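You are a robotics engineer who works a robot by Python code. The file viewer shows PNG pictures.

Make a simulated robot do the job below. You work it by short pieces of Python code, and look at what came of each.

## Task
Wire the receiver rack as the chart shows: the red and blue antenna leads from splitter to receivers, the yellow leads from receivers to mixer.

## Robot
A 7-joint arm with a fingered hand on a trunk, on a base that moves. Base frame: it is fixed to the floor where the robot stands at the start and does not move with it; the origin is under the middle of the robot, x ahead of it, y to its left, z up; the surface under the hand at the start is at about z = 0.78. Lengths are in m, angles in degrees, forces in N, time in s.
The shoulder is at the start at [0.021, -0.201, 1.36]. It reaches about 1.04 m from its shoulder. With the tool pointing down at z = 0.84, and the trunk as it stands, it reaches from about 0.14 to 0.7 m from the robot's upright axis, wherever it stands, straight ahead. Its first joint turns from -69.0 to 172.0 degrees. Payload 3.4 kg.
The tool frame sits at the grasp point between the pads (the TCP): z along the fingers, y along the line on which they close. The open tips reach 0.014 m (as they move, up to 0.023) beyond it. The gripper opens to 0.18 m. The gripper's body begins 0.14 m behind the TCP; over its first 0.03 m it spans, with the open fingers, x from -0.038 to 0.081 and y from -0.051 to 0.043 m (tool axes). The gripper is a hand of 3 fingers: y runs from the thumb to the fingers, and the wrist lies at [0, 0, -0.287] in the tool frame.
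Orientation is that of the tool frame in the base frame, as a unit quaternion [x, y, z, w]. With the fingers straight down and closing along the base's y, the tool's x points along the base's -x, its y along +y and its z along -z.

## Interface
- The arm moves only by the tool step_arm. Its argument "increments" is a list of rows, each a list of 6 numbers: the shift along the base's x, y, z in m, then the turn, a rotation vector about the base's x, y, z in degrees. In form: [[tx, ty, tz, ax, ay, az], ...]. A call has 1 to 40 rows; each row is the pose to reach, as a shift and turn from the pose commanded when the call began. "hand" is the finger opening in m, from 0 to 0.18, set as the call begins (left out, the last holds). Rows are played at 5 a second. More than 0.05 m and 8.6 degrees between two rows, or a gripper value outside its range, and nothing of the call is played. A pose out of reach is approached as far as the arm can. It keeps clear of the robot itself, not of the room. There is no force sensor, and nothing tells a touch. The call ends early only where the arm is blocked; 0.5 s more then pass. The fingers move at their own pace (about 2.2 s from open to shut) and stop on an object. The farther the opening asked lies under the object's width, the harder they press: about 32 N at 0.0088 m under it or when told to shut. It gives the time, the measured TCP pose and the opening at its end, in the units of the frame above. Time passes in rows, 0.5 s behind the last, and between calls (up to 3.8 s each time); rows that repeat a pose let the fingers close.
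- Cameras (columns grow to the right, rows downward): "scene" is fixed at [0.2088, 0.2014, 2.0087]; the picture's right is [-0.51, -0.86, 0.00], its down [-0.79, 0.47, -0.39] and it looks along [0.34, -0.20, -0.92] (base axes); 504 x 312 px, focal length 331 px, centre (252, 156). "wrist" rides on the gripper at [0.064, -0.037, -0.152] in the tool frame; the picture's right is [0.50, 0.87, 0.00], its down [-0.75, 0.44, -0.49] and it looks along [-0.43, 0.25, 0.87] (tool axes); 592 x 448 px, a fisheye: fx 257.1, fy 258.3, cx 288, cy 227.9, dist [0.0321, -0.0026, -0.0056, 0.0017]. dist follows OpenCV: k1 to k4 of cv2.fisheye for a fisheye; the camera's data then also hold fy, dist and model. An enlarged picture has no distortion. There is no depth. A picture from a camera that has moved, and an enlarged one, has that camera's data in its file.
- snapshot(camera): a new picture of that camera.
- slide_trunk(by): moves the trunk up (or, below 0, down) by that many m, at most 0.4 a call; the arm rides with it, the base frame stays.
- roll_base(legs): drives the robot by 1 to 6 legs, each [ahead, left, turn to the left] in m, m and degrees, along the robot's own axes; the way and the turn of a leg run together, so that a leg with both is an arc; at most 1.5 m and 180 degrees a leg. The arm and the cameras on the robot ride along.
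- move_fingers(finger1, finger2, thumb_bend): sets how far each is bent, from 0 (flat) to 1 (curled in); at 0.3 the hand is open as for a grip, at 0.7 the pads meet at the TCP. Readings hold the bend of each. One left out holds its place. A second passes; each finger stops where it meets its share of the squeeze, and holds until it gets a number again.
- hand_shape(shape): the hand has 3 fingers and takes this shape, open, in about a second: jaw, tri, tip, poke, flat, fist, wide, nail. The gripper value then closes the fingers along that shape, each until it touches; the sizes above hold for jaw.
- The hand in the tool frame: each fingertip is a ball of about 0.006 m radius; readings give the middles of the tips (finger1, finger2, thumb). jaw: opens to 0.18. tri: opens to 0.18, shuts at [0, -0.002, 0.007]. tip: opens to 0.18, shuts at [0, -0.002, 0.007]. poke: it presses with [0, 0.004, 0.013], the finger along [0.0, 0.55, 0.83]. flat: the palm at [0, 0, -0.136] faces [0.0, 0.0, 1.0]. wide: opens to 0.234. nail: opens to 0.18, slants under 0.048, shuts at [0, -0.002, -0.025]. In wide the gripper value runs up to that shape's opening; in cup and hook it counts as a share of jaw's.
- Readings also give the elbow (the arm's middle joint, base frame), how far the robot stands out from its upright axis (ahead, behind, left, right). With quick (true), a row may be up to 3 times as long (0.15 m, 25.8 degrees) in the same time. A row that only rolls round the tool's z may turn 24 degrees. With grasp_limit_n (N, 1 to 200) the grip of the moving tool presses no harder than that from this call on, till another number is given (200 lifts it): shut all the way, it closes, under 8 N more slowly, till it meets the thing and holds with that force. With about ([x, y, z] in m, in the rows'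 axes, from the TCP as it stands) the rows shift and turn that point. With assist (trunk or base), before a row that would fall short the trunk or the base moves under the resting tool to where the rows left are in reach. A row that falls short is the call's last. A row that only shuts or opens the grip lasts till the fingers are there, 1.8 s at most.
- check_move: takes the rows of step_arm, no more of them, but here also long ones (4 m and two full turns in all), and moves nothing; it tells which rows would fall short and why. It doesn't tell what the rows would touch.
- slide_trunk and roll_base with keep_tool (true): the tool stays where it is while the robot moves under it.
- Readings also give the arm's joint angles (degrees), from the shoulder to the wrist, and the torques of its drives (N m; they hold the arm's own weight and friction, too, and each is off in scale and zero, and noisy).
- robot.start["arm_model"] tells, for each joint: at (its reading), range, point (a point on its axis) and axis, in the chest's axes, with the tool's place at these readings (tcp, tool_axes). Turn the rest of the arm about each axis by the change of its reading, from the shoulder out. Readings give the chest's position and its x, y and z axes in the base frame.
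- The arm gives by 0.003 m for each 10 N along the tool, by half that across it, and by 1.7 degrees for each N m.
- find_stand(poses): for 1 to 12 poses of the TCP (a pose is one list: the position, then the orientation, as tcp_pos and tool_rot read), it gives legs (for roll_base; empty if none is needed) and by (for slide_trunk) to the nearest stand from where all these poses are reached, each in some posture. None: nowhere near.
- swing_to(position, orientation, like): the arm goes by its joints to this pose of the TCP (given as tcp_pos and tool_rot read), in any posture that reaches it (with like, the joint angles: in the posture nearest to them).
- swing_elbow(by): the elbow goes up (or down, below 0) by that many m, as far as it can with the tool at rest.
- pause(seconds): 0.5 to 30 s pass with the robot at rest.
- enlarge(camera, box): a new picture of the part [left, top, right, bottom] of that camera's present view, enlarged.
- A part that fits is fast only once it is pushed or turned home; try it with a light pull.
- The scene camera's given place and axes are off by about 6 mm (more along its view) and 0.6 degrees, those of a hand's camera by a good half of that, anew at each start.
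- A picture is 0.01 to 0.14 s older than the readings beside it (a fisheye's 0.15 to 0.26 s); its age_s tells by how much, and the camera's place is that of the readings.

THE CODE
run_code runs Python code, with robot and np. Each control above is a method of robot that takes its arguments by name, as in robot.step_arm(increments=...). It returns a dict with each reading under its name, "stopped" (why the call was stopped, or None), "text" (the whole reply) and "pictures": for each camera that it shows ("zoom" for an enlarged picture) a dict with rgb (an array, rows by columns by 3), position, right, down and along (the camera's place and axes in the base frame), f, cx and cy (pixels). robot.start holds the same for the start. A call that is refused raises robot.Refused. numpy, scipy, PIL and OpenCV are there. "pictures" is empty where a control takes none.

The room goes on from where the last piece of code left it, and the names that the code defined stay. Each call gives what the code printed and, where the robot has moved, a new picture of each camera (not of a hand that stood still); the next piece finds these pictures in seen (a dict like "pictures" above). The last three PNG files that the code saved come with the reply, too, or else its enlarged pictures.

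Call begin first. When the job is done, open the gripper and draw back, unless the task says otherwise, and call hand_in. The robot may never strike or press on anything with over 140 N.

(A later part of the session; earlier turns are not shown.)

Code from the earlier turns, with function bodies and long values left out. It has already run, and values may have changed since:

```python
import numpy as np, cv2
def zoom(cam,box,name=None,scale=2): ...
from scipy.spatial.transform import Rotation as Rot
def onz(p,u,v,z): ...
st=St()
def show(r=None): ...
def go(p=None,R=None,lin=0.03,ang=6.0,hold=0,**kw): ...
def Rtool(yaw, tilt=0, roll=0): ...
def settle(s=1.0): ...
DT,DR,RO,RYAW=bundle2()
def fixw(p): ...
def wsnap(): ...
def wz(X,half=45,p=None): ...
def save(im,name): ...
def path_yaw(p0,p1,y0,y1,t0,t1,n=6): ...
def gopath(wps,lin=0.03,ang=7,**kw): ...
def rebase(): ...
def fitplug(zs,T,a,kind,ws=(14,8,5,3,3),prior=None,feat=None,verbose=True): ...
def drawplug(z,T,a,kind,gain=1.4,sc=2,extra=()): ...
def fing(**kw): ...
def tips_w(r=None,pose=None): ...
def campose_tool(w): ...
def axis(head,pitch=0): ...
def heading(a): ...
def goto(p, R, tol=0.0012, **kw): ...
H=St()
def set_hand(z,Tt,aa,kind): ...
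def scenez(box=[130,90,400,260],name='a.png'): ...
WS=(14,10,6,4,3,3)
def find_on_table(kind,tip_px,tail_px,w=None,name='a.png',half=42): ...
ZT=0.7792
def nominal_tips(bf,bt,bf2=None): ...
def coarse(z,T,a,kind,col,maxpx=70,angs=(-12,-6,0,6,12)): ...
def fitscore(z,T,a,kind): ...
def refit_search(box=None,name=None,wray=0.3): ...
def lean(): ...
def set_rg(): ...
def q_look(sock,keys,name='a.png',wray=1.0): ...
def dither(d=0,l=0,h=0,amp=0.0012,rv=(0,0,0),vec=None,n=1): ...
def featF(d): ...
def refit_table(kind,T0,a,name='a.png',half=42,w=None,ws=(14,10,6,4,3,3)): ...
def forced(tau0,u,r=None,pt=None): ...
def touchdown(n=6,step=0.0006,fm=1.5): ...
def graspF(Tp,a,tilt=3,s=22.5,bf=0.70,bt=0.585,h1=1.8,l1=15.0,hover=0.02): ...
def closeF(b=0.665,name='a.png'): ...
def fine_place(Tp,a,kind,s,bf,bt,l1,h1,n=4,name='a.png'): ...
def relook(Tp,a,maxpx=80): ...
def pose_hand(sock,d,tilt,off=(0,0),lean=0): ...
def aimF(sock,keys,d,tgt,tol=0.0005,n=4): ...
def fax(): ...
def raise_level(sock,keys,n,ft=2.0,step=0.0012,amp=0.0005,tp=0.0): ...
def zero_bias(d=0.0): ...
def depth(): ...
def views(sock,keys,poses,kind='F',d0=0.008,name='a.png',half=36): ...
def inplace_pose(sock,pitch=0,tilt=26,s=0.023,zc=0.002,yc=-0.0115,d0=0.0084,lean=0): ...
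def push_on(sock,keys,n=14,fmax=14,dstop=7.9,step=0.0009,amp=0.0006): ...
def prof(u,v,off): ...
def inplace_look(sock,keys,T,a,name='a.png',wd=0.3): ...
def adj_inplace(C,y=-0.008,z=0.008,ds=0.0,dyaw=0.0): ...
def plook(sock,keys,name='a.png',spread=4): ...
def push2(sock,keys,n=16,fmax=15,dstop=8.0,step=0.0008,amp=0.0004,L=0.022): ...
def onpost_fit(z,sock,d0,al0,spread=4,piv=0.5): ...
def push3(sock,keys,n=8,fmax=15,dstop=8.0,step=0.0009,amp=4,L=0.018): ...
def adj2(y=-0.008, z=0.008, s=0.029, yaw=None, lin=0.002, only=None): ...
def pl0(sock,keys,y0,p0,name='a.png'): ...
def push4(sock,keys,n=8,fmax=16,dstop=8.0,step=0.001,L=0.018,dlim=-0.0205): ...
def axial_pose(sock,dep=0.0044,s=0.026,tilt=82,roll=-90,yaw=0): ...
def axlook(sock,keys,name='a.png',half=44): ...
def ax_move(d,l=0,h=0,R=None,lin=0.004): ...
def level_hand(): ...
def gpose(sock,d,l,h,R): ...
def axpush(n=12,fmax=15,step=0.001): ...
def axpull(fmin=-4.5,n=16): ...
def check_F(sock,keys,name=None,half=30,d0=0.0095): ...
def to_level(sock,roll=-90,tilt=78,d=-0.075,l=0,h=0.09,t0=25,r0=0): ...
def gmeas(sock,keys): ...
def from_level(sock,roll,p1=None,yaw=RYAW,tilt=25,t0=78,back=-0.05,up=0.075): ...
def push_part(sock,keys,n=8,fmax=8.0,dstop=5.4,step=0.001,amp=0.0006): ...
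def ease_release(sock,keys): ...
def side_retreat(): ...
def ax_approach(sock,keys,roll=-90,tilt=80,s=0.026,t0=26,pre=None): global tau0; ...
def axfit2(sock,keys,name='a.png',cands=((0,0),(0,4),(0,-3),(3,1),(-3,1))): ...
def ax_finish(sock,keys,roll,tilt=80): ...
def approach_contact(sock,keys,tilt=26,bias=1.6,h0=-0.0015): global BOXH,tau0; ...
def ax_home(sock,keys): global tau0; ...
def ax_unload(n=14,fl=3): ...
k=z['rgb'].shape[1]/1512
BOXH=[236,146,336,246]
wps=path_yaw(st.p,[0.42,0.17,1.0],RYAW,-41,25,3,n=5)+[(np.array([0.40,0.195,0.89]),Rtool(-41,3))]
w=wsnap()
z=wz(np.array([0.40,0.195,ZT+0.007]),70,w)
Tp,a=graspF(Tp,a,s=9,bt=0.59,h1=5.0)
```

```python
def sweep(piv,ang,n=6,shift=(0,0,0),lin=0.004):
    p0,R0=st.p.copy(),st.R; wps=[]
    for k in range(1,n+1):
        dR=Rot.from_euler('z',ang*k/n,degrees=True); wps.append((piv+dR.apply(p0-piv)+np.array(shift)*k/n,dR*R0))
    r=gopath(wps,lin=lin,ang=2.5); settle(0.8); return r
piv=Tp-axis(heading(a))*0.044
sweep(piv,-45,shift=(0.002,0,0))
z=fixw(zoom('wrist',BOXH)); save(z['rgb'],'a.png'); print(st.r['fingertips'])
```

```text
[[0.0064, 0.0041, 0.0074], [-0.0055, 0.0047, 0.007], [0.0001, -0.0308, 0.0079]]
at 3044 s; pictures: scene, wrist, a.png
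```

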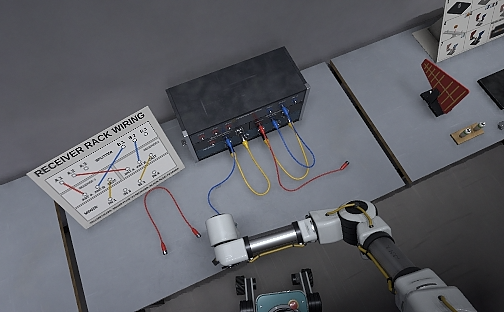

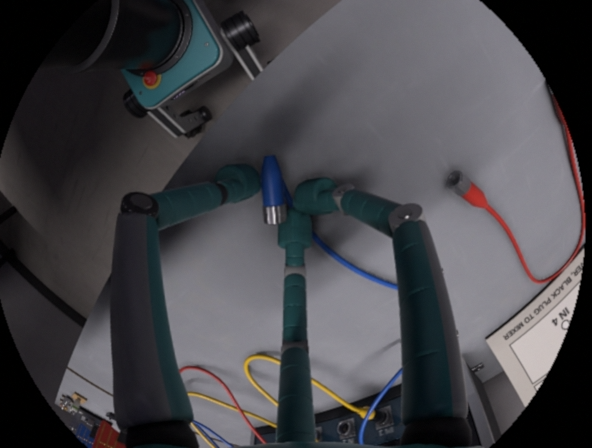

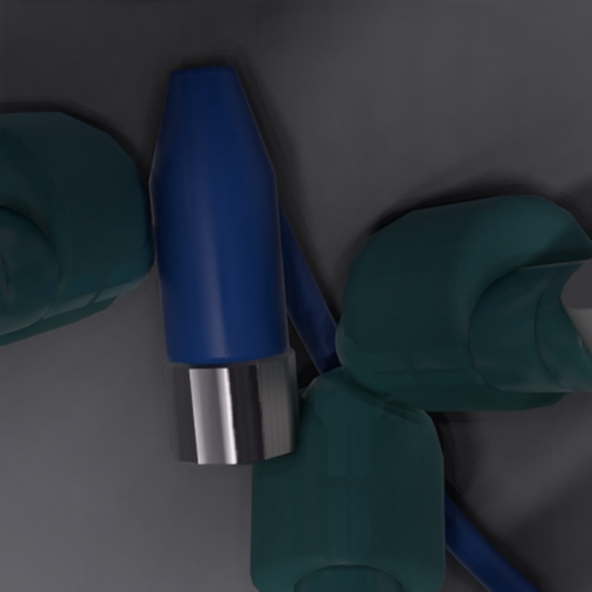

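```python
go(st.p+np.array([0,0,0.004]),lin=0.002); settle(0.5)
go(st.p+np.array([0,0,0.05]),lin=0.008); settle(1.5); rebase()
w=wsnap(); z=wz(np.array([0.39,0.195,ZT+0.007]),80,w); save(z['rgb'],'a.png'); show()
```

```text
t 3048.7 pos [0.3996 0.1765 0.8512] dp [-0.2007 -0.1472 -0.1103] drot [-0.01 -0.03  0.05] gap 0.02 stop None 
  q [49.8, 1.0, -96.4, 101.9, 48.3, -95.1, 68.3] tau [14.74, -4.7, 6.12, 7.01, -0.82, -0.06, 0.11]
at 3049 s; pictures: scene, wrist, a.png
```

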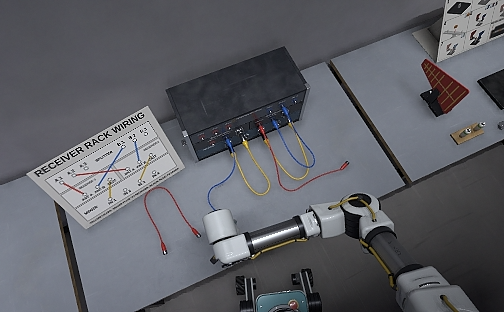

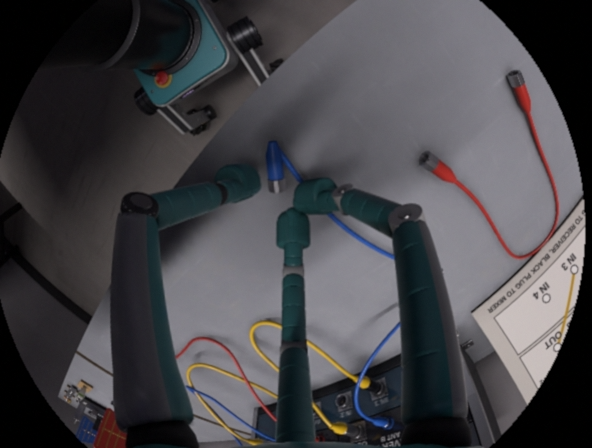

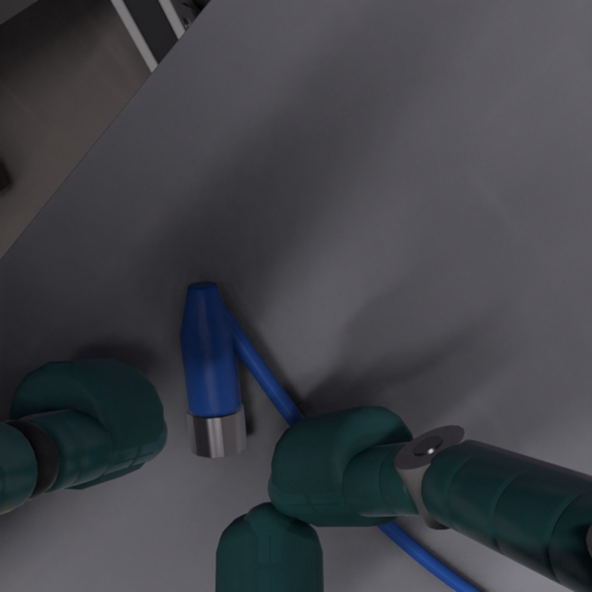

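```python
Tp,a=find_on_table('F',(278,192),(273,141),w,'a.png',half=36); print(Tp,heading(a),'tail',Tp-a*0.044)
pts=[onz(z,u,v,ZT+0.003) for u,v in [(225,318),(260,370),(298,422),(390,528),(470,590)]]
print(np.round(pts,4)); print([round(heading(pts[i+1]-pts[i])) for i in range(4)])
e=[onz(z,u,v,ZT) for u,v in [(208,0),(0,258)]]; print(np.round(e,3))
```

```text
fit tip [0.3958 0.1583 0.7864] head -46.9 pitch -0.2 n 102 med 0.29 sd [0.09 0.12 0.27 0.06 0.26]
[0.3958 0.1583 0.7864] -46.930024148281504 tail [0.3657 0.1904 0.7865]
[[0.376  0.1861 0.7822]
 [0.3916 0.1812 0.7822]
 [0.409  0.1765 0.7822]
 [0.4515 0.1686 0.7822]
 [0.4855 0.1686 0.7822]]
[-17, -15, -11, 0]
[[0.331 0.237 0.779]
 [0.323 0.161 0.779]]
at 3049 s; pictures: a.png
```

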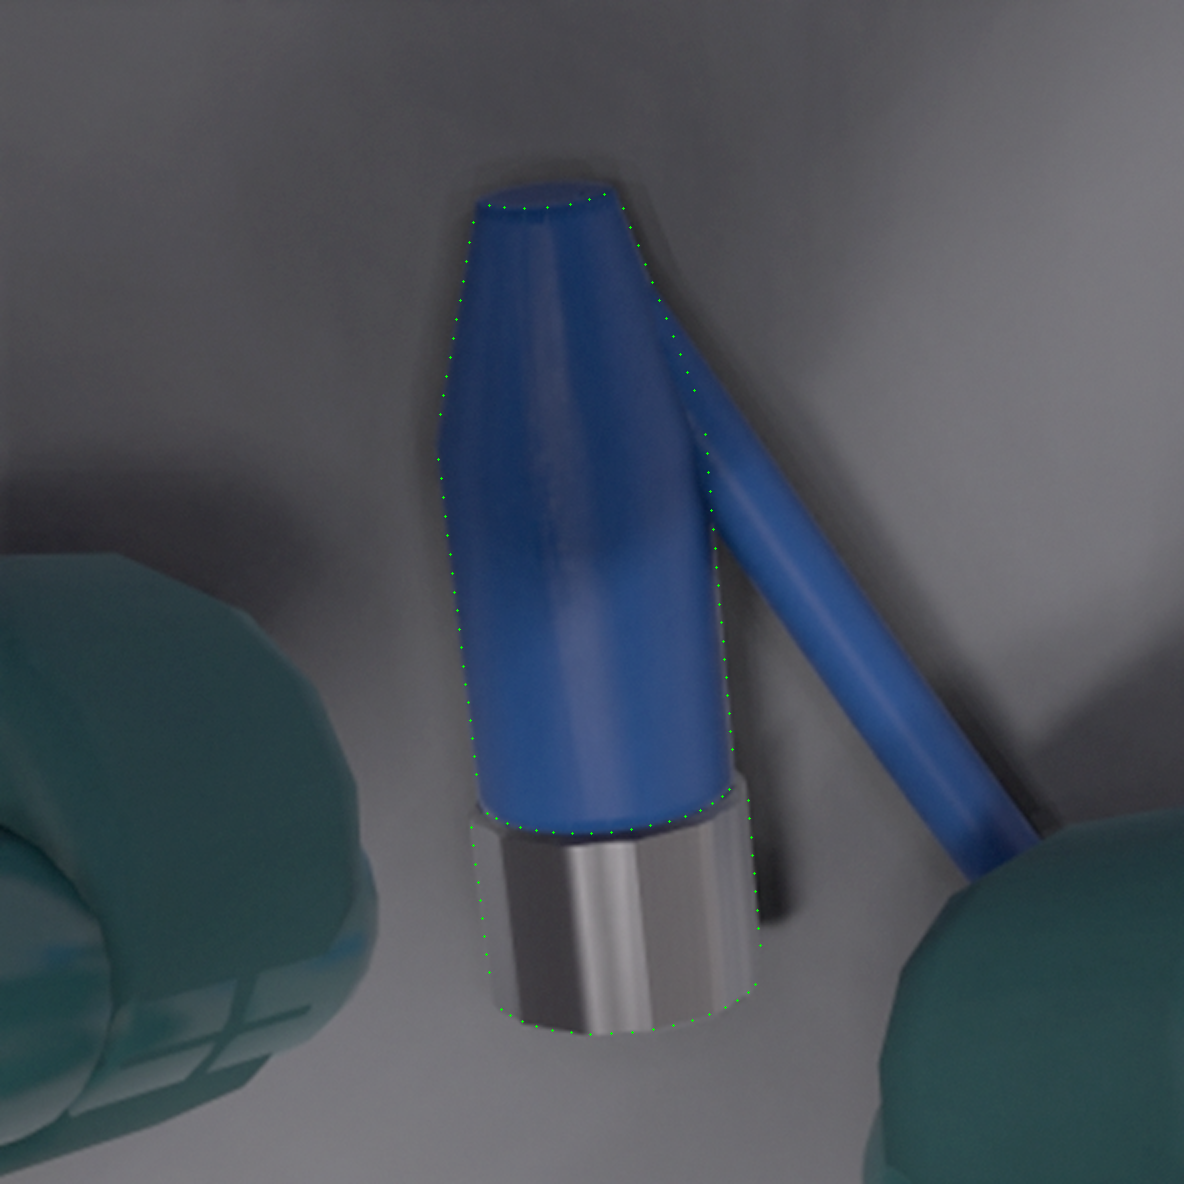

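```python
def tiprel(Tp,a,p=None,R=None):
    p=st.p if p is None else p; R=R or st.R; a0=axis(heading(a)); l=np.cross([0,0,1],a0)
    return np.array([[-(t-Tp)@a0,(t-Tp)@l,t[2]-Tp[2]] for t in p+R.apply(nominal_tips(0.70,0.59))])*1000
print(tiprel(Tp,a).round(1))
rl=tiprel(Tp,a); a0=axis(heading(a)); l=np.cross([0,0,1],a0)
dl=-(rl[1,1]+rl[2,1])/2; print(dl)
pn=st.p+l*dl/1000; pn[2]+=(5.3-rl[:,2].min())/1000
goto(pn+[0,0,0.015],st.R,lin=0.008); z=fixw(zoom('wrist',BOXH)); Tp,a=fitplug([z],Tp,a,'F',ws=(20,)+WS,prior=lambda T,a:[(T[2]-ZT-0.0066)*1000*3,a[2]*100],verbose=False)
p,R=campose_tool(z); print(tiprel(Tp,a,p,R).round(1)); save(drawplug(z,Tp,a,'F'),'a.png')
```

```text
[[ 13.2  21.1  57.3]
 [  3.9  14.8  57.9]
 [ 28.1 -11.1  57.7]]
-1.8684773122387286
[[ 12.9  18.7  21.6]
 [  3.6  12.4  22.2]
 [ 27.9 -13.4  21.9]]
at 3051 s; pictures: scene, wrist, a.png
```

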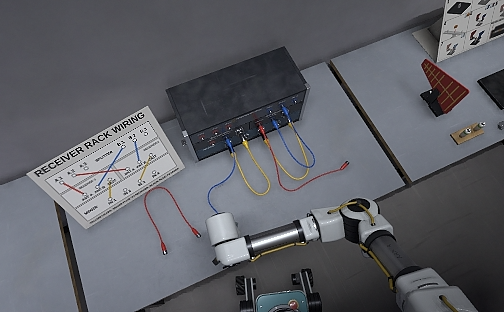

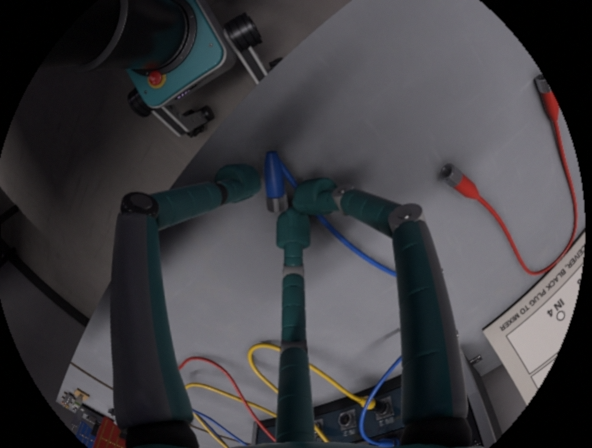

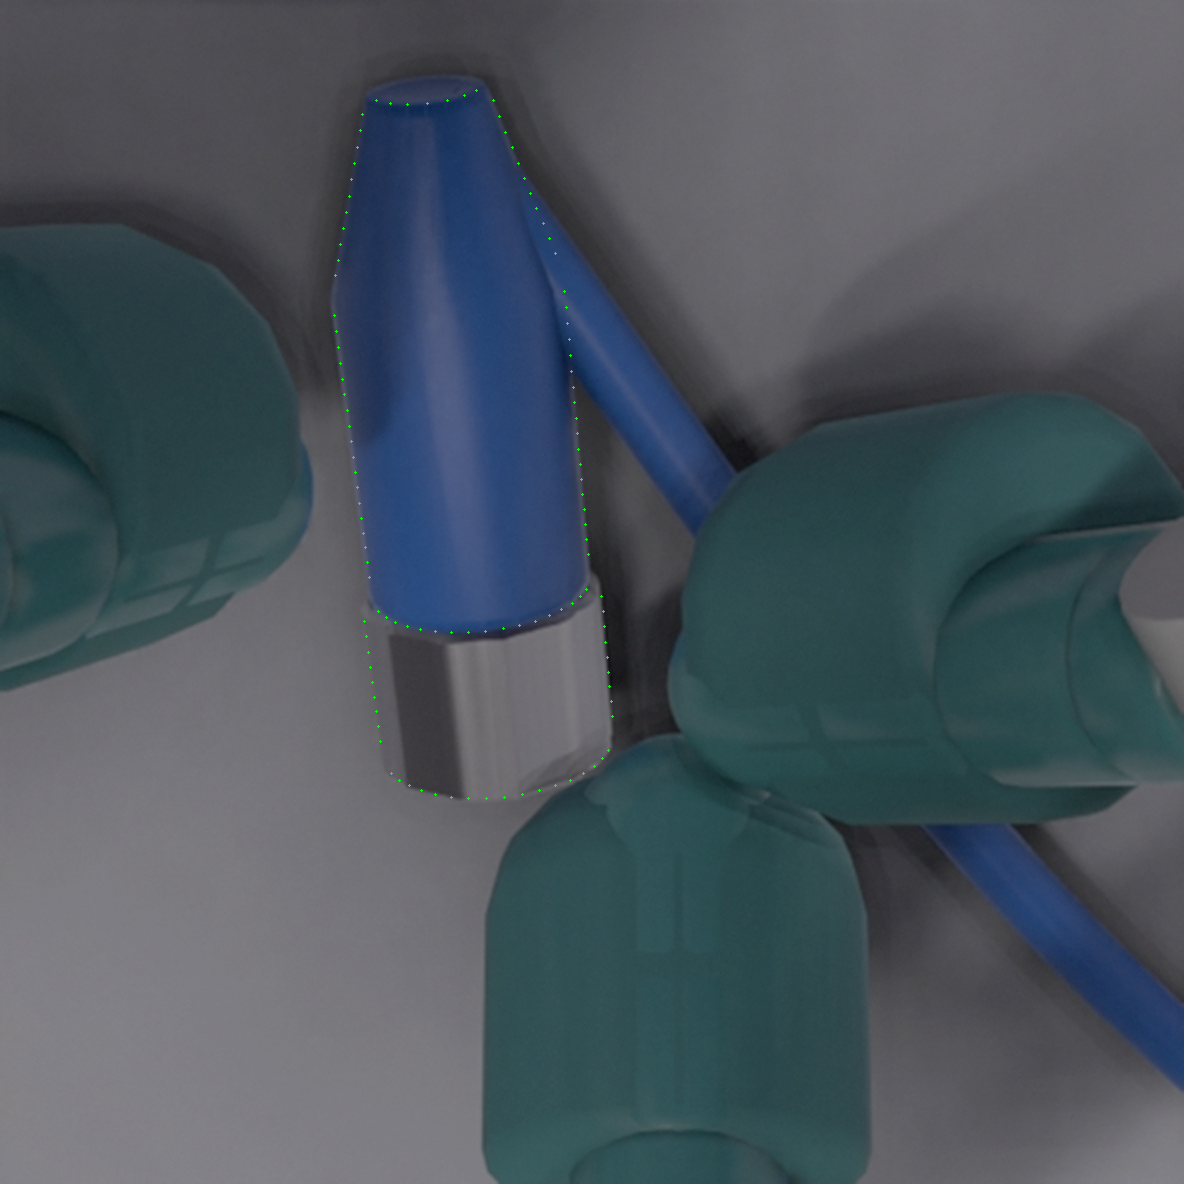

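```python
a0=axis(heading(a)); l=np.cross([0,0,1],a0)
go(st.p+l*0.0005-a0*0.002+np.array([0,0,-0.008]),lin=0.004); goto(st.p+np.array([0,0,-0.008]),st.R,lin=0.003)
piv=Tp-a0*0.044
sweep(piv,-45,shift=(0.006,0,0),lin=0.003)
z=fixw(zoom('wrist',BOXH)); save(z['rgb'],'a.png'); print(st.r['fingertips']); show()
```

```text
[[0.0058, 0.004, 0.0074], [-0.0058, 0.0025, 0.0078], [-0.0007, -0.0307, 0.0089]]
t 3059.3 pos [0.3876 0.1589 0.798 ] dp [ 2.4642 -0.4902 -0.2956] drot [-0.09  0.4   0.28] gap 0.0205 stop None 
  q [38.3, 2.7, -89.7, 96.7, 39.3, -96.3, 103.1] tau [13.72, -5.03, 4.73, 7.53, -0.81, 0.05, 0.02]
at 3059 s; pictures: scene, wrist, a.png
```

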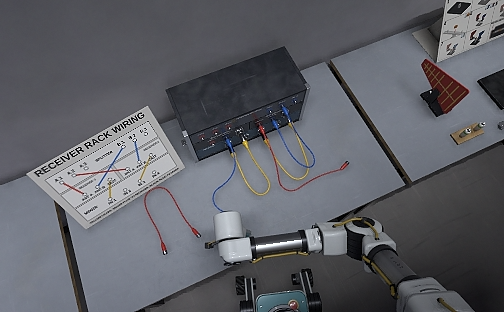

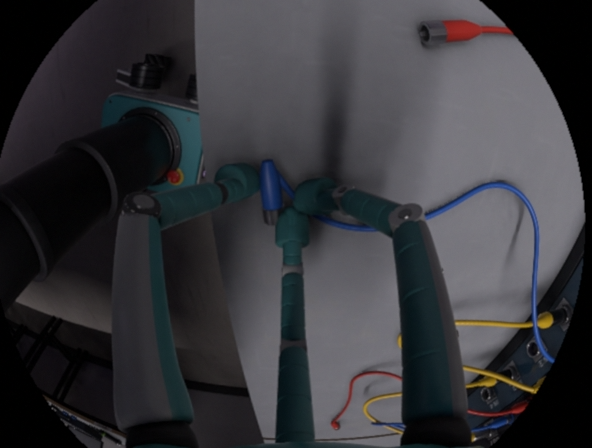

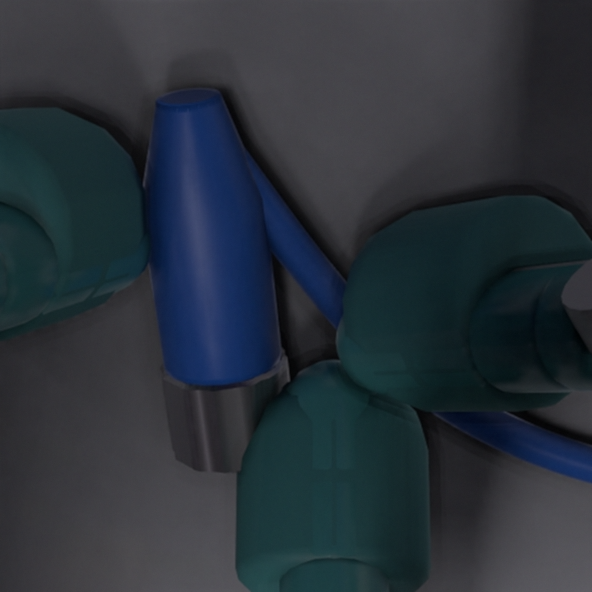

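```python
go(st.p+np.array([0,0,0.003]),lin=0.001); settle(1.5)
z=fixw(zoom('wrist',BOXH)); save(z['rgb'],'b.png'); show()
go(st.p+np.array([0,0,0.012]),lin=0.002); go(st.p+np.array([0,0,0.02]),lin=0.006); settle(1.5); rebase()
w=wsnap(); z=wz(np.array([0.385,0.17,ZT+0.007]),80,w); save(z['rgb'],'a.png'); show()
```

```text
t 3061.9 pos [0.3856 0.1596 0.8021] dp [0.4642 0.2098 0.8044] drot [-0.09  0.4   0.28] gap 0.0202 stop None 
  q [38.4, 2.8, -89.5, 97.2, 39.4, -96.7, 103.3] tau [13.55, -5.54, 4.67, 8.32, -0.78, 0.03, 0.08]
t 3066.2 pos [0.386  0.1596 0.8348] dp [-0.3293  0.0677  0.1894] drot [-0.01 -0.03 -0.1 ] gap 0.0202 stop None 
  q [39.3, 2.7, -87.4, 101.1, 40.9, -101.1, 104.3] tau [13.6, -5.21, 4.85, 8.06, -0.86, 0.04, 0.06]
at 3066 s; pictures: scene, wrist, b.png, a.png
```

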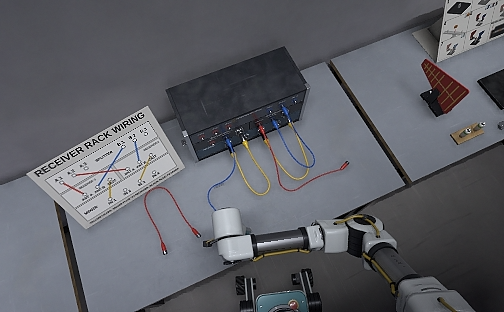

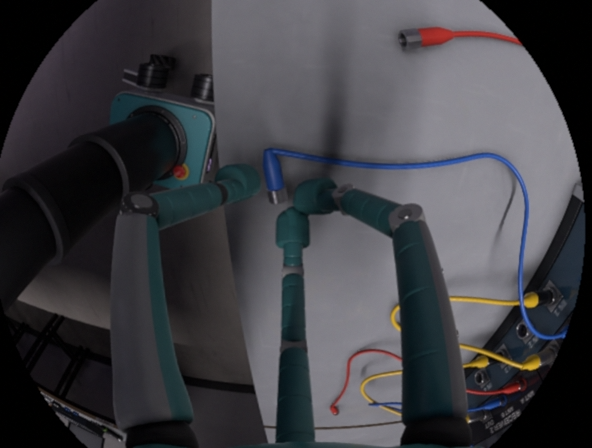

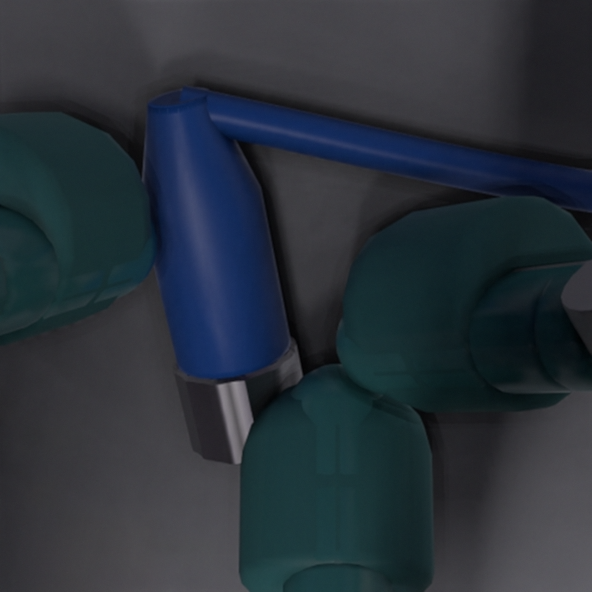

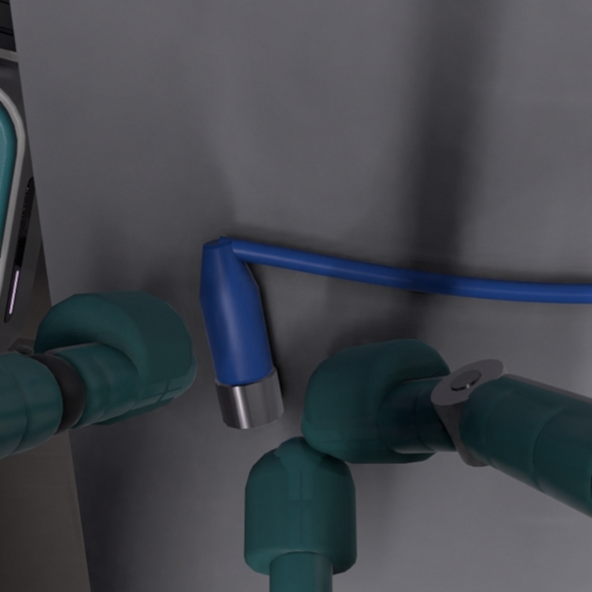

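```python
Tp,a=find_on_table('F',(279,204),(271,150),w,None,half=36); print(Tp,heading(a),'tail',Tp-a*0.044)
Tp,a=graspF(Tp,a,s=22.5,bt=0.59)
print(Tp, heading(a))
```

```text
fit tip [0.3723 0.147  0.7864] head -86.3 pitch 0.2 n 110 med 0.23 sd [0.04 0.12 0.21 0.05 0.23]
[0.3723 0.147  0.7864] -86.31722649821909 tail [0.3695 0.1909 0.7863]
fit tip [0.3716 0.1465 0.787 ] head -86.1 pitch 0.2 n 111 med 0.36 sd [0.05 0.12 0.18 0.04 0.21]
  tips (s,l,h) [[27.9, 15.9, 6.8], [16.7, 15.8, 7.3], [22.3, -19.1, 7.0]] head -86.0 dyaw 0.1 z 0.7862 sc 74
  tips (s,l,h) [[26.8, 15.2, 3.4], [15.6, 14.5, 4.0], [23.4, -20.1, 3.7]] head -82.6 dyaw 3.5 z 0.7857 sc 44
  tips (s,l,h) [[25.7, 16.7, 0.9], [14.5, 16.1, 1.5], [22.0, -18.6, 1.1]] head -79.6 dyaw 3.1 z 0.7858 sc 18
  tips (s,l,h) [[26.2, 16.2, 2.6], [15.0, 15.3, 3.1], [23.6, -19.1, 2.7]] head -75.0 dyaw 4.9 z 0.7859 sc 13
  tips (s,l,h) [[27.3, 13.4, 3.8], [16.1, 13.0, 4.3], [22.8, -21.8, 3.8]] head -72.9 dyaw 1.9 z 0.7858 sc 5
[[0.0058, 0.004, 0.0074], [-0.0061, 0.0028, 0.0074], [0.0005, -0.0304, 0.0079]] [8.8341 9.4121 8.5227]
[0.3761 0.1494 0.7858] -72.91328750147268
at 3077 s; pictures: scene, wrist, a.png
```

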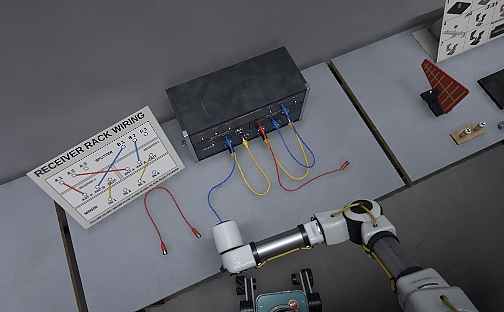

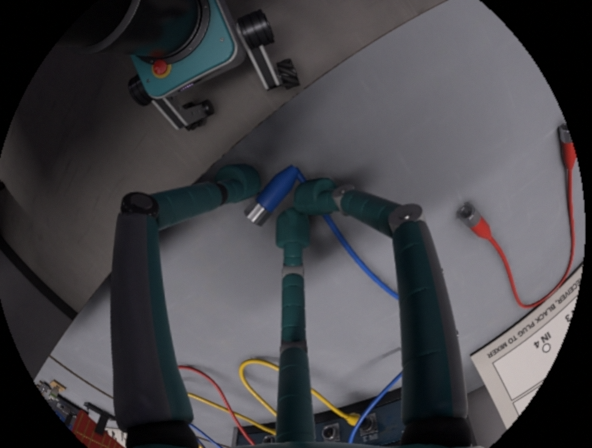

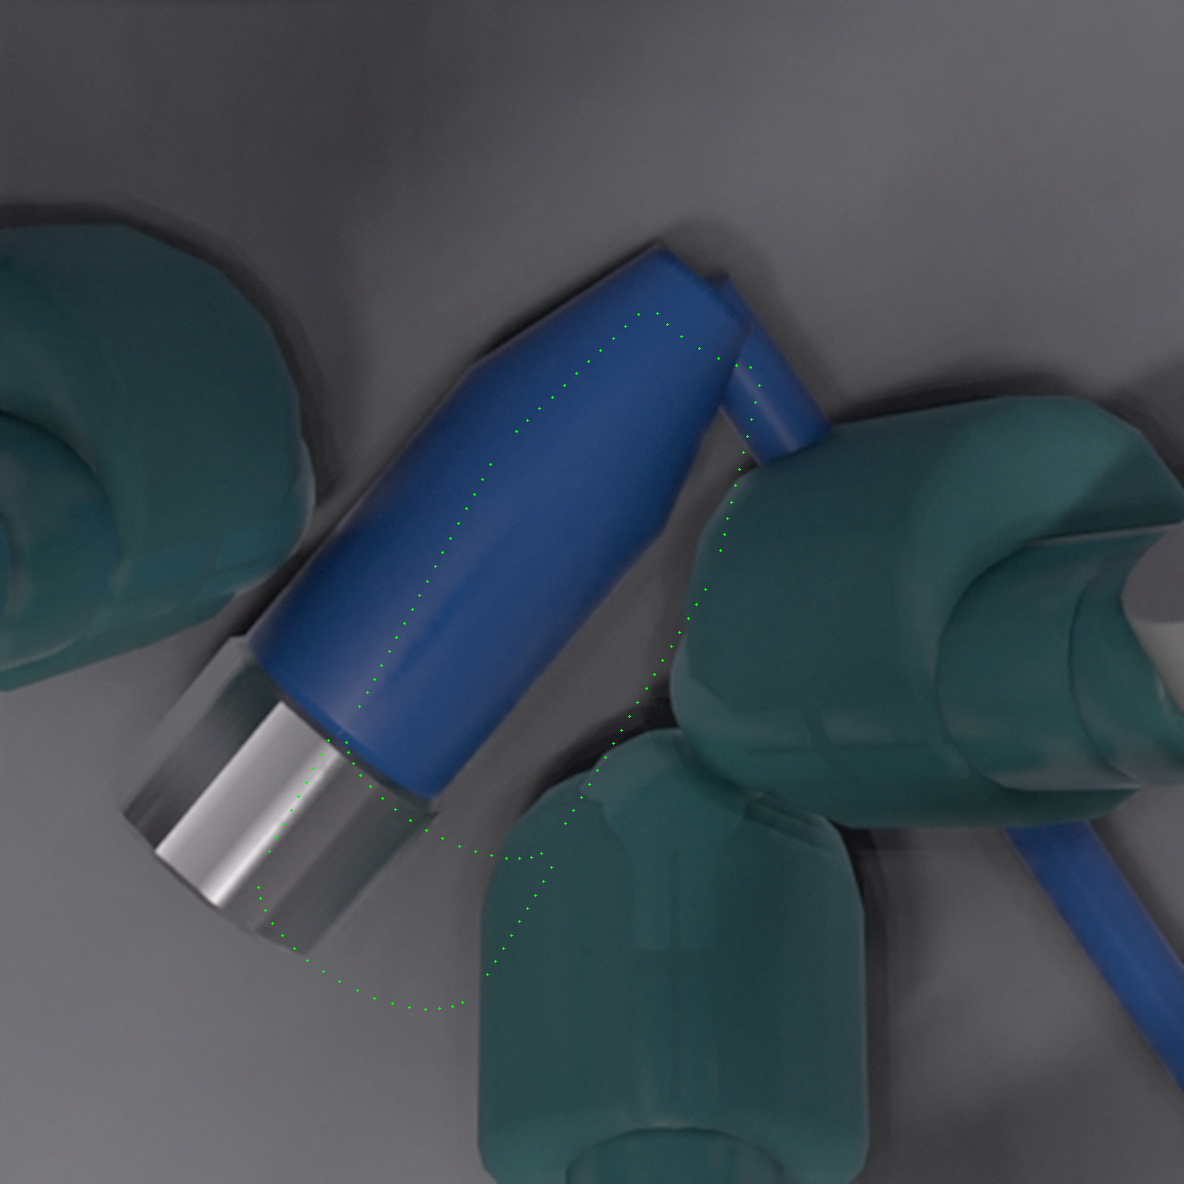

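```python
go(st.p+np.array([0,0,0.004]),lin=0.001); go(st.p+np.array([0,0,0.010]),lin=0.003); settle(1); rebase()
out=relook(np.array([0.3716,0.1465,ZT+0.007]),axis(-86)); print(out)
```

```text
(array([0.366 , 0.1474, 0.7831]), array([ 0.0698, -0.9976,  0.    ]))
at 3081 s; pictures: scene, wrist, 10623_zoom.png
```

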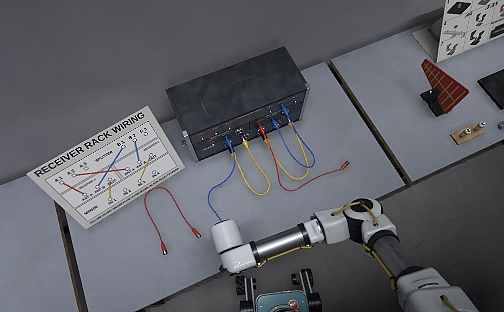

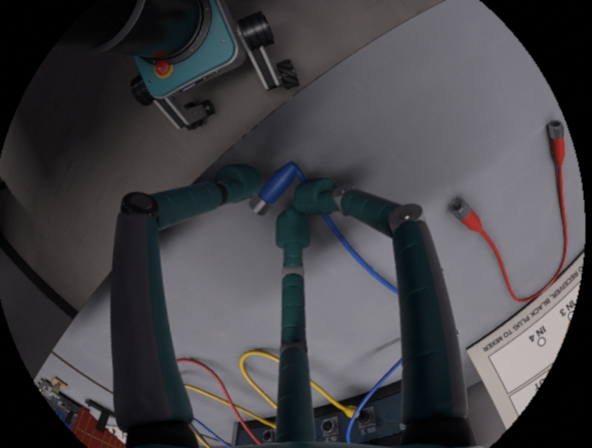

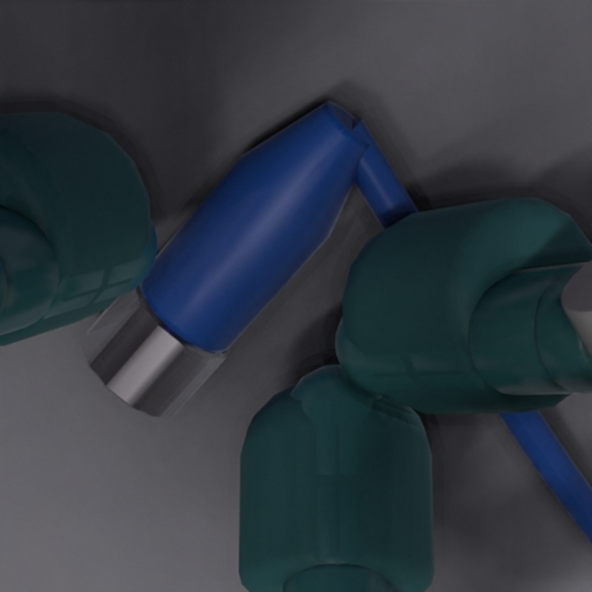

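```python
def tablefit(Tp,a,z=None,maxpx=90):
    z=z or fixw(zoom('wrist',BOXH)); h=ZT+0.0068
    T0=np.array([Tp[0],Tp[1],h]); a0=axis(heading(a)); pr=lambda T,a:[(T[2]-h)*1000*3,a[2]*100]
    T1,a1=coarse(z,T0,a0,'F',H.col,maxpx=maxpx)
    c=z['position']; mid=T1-a1*0.022; mid=c+(mid-c)*(h-c[2])/(mid[2]-c[2]); tp=c+(T1-c)*(h-c[2])/(T1[2]-c[2]); a1=axis(heading(tp-mid)); T1=mid+a1*0.022
    T2,a2=fitplug([z],T1,a1,'F',ws=(20,)+WS,prior=pr,verbose=False); s2=fitscore(z,T2,a2,'F')
    if s2<45:
        T3,a3=fitplug([z],T0,a0,'F',ws=(20,)+WS,prior=pr,verbose=False); s3=fitscore(z,T3,a3,'F')
        if s3>s2: T2,a2,s2=T3,a3,s3
    return z,T2,a2,s2
def fine_place2(Tp,a,s=23.5,bf=0.70,bt=0.59,l1=15,h1=1.8,n=5,name='a.png'):
    nt=nominal_tips(bf,bt)
    for it in range(n):
        z,Tp,a,sc=tablefit(Tp,a); set_hand(z,Tp,a,'F')
        a0=axis(heading(a)); p,R=campose_tool(z); l=np.cross([0,0,1],a0)
        rel_=np.array([[-(t-Tp)@a0,(t-Tp)@l,t[2]-Tp[2]] for t in p+R.apply(nt)])*1000
        dyaw=(heading(a)-heading(R.apply([-1,0,0]))+180)%360-180
        print('  tips (s,l,h)',rel_.round(1).tolist(),'head %.1f dyaw %.1f z %.4f sc %.0f'%(heading(a),dyaw,Tp[2],sc))
        if sc<25: print('poor fit'); break
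        dl=l1-rel_[:2,1].mean(); dh=h1-rel_[:,2].min(); ds=s-(rel_[2,0]+rel_[:2,0].mean())/2
        if (abs(dl)<1 and abs(dh)<0.6 and abs(ds)<1.2 and abs(dyaw)<3) or it==n-1: break
        if dh<-8: dh+=5
        elif dh<-1.5: dh+=0.7
        dR=Rot.from_euler('z',dyaw if abs(dyaw)>1.5 else 0,degrees=True); C=st.p+st.R.apply([0,-0.01,0.007]); Rn=dR*st.R
        pn=C+dR.apply(st.p-C)+l*dl/1000-a0*ds/1000
        if np.hypot(dl,ds)>2.5 or abs(dyaw)>4: go(pn,Rn,lin=0.004)
        go(pn+np.array([0,0,dh/1000]),Rn,lin=0.002); settle(0.8)
    if name: save(drawplug(z,Tp,a,'F'),name)
    return Tp,a
Tp,a=fine_place2(np.array([0.369,0.1465,ZT+0.007]),axis(-86),s=22.5)
print(Tp, heading(a), (tips_w()[:,2]-ZT)*1000)
```

```text
tips (s,l,h) [[29.3, 17.8, 14.8], [18.2, 19.7, 15.3], [17.6, -15.7, 15.0]] head -84.9 dyaw -10.1 z 0.7856 sc 68
  tips (s,l,h) [[28.0, 14.5, 7.5], [16.8, 14.5, 8.1], [22.4, -20.5, 7.8]] head -84.7 dyaw -0.0 z 0.7857 sc 87
  tips (s,l,h) [[27.7, 14.7, 4.0], [16.5, 14.6, 4.6], [22.4, -20.3, 4.2]] head -84.2 dyaw 0.5 z 0.7862 sc 44
  tips (s,l,h) [[25.0, 14.8, 1.0], [13.8, 14.2, 1.6], [21.4, -20.4, 1.2]] head -81.4 dyaw 3.3 z 0.7863 sc 44
  tips (s,l,h) [[29.3, 17.7, 2.9], [18.1, 19.0, 3.4], [19.5, -16.4, 3.1]] head -88.4 dyaw -6.8 z 0.7865 sc 56
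[0.3642 0.152  0.7865] -88.42594567777088 [ 9.7235 10.3137  9.467 ]
at 3089 s; pictures: scene, wrist, a.png
```

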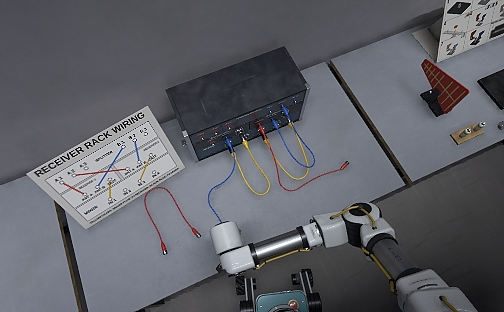

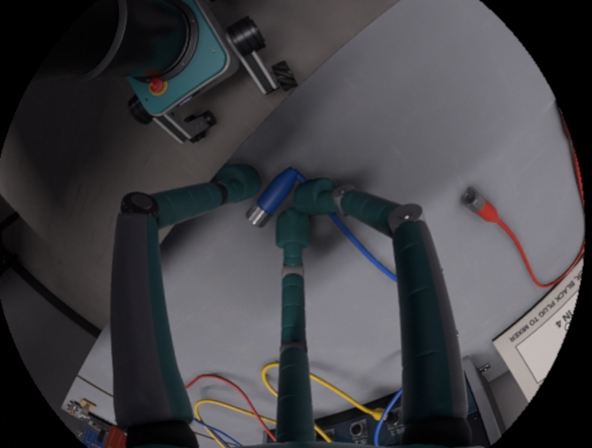

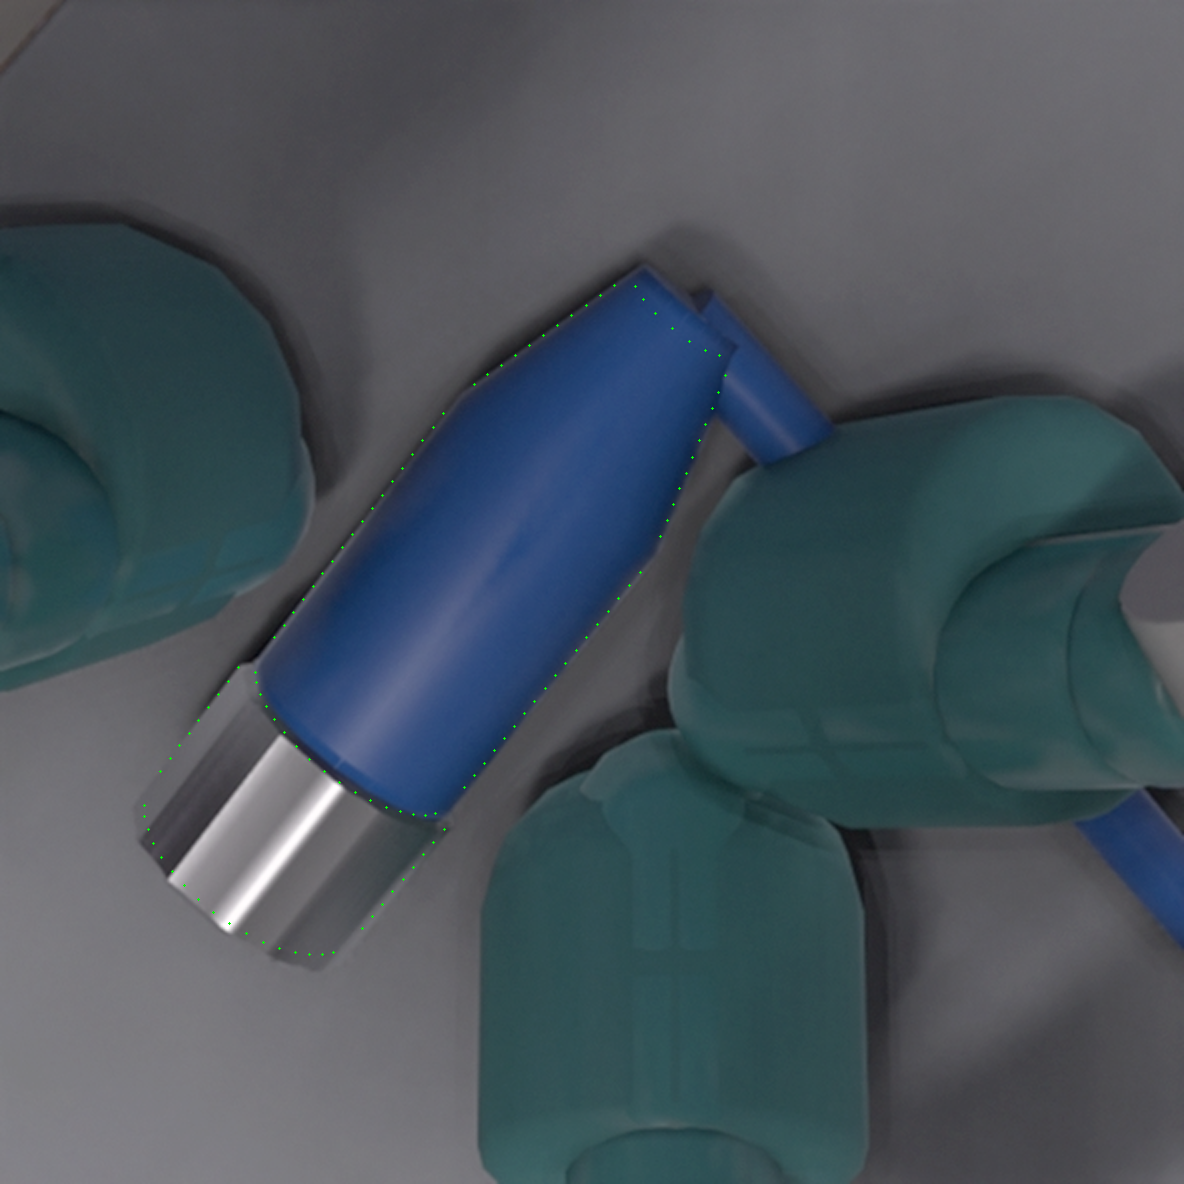

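```python
go(st.p+np.array([0,0,0.004]),lin=0.001); settle(0.5)
go(st.p+axis(-86)*0.009,lin=0.002); settle(0.8)
z,Tp,a,sc=tablefit(Tp,axis(-86)); p,R=campose_tool(z); print(Tp,heading(a),sc,tiprel(Tp,a,p,R).round(1)); save(drawplug(z,Tp,a,'F'),'a.png')
```

```text
[0.3643 0.1531 0.7851] -88.83221566287435 65.28876 [[ 20.1  15.5   6.8]
 [  8.9  17.    7.3]
 [ 10.1 -18.5   7. ]]
at 3092 s; pictures: scene, wrist, a.png
```

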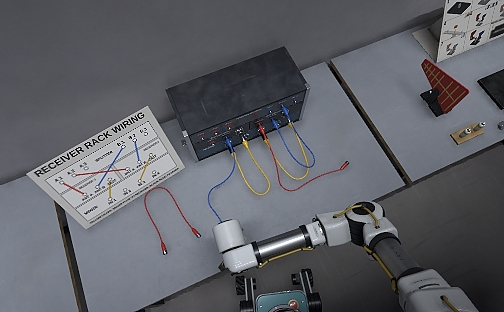

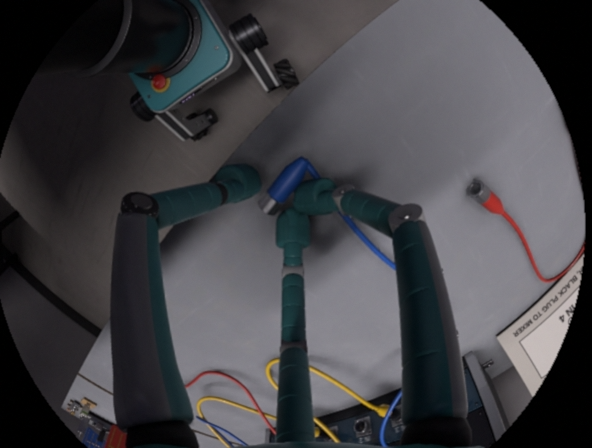

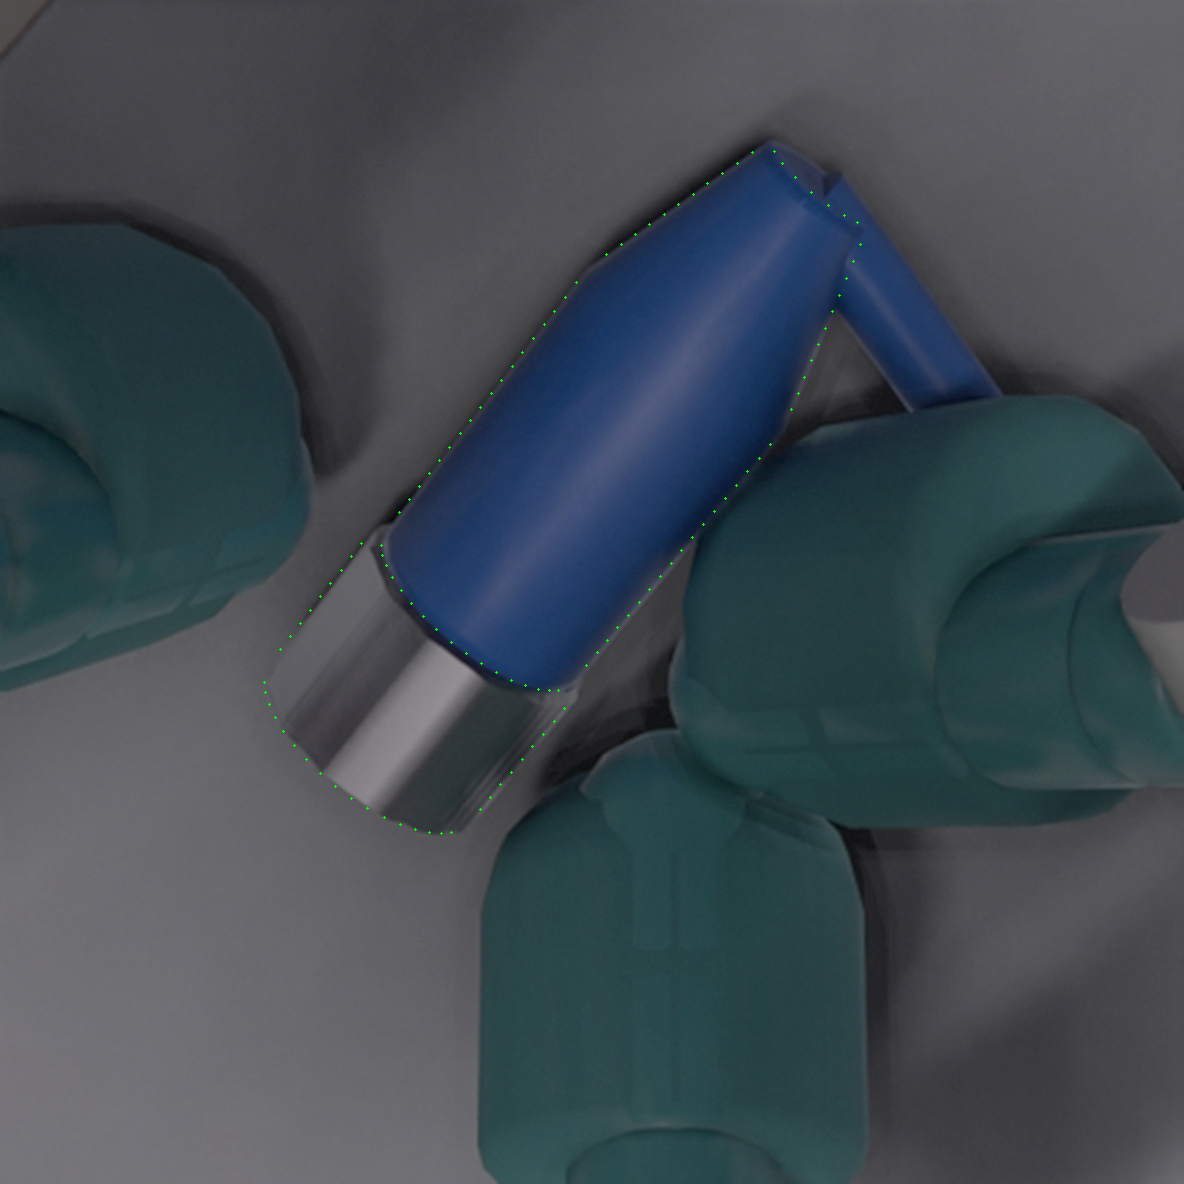

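```python
Tp,a=fine_place2(Tp,a,s=14.5,h1=2.2,n=4,name='b.png')
fing(thumb_bend=0.615); fing(thumb_bend=0.645); settle(0.5)
go(st.p+np.array([0,0,0.003]),lin=0.002); settle(0.6); z,Tt,aa=refit_search(name='a.png'); print(Tt,heading(aa),aa[2])
```

```text
tips (s,l,h) [[20.1, 15.5, 6.8], [8.9, 17.0, 7.3], [10.1, -18.5, 7.0]] head -88.8 dyaw -7.3 z 0.7851 sc 68
  tips (s,l,h) [[20.9, 16.0, 2.7], [9.6, 15.9, 3.2], [15.5, -19.0, 2.6]] head -88.5 dyaw 0.5 z 0.7857 sc 61
bend [0.7, 0.7, 0.61] gap 0.0161 tips [[5.8, 4.0, 7.4], [-6.1, 2.8, 7.4], [0.0, -26.7, 7.9]]
bend [0.7, 0.7, 0.64] gap 0.0094 tips [[5.8, 4.0, 7.4], [-6.1, 2.8, 7.4], [-0.1, -19.9, 6.9]]
  score 55 in tool: tip [-15.4  -8.7  10.3] axis [-1.     0.013 -0.005] moved [-0.2  4.  -0.6] turned 3.4
[0.3682 0.1533 0.79  ] -88.19003410320816 0.054824164557590746
at 3099 s; pictures: scene, wrist, b.png, a.png
```

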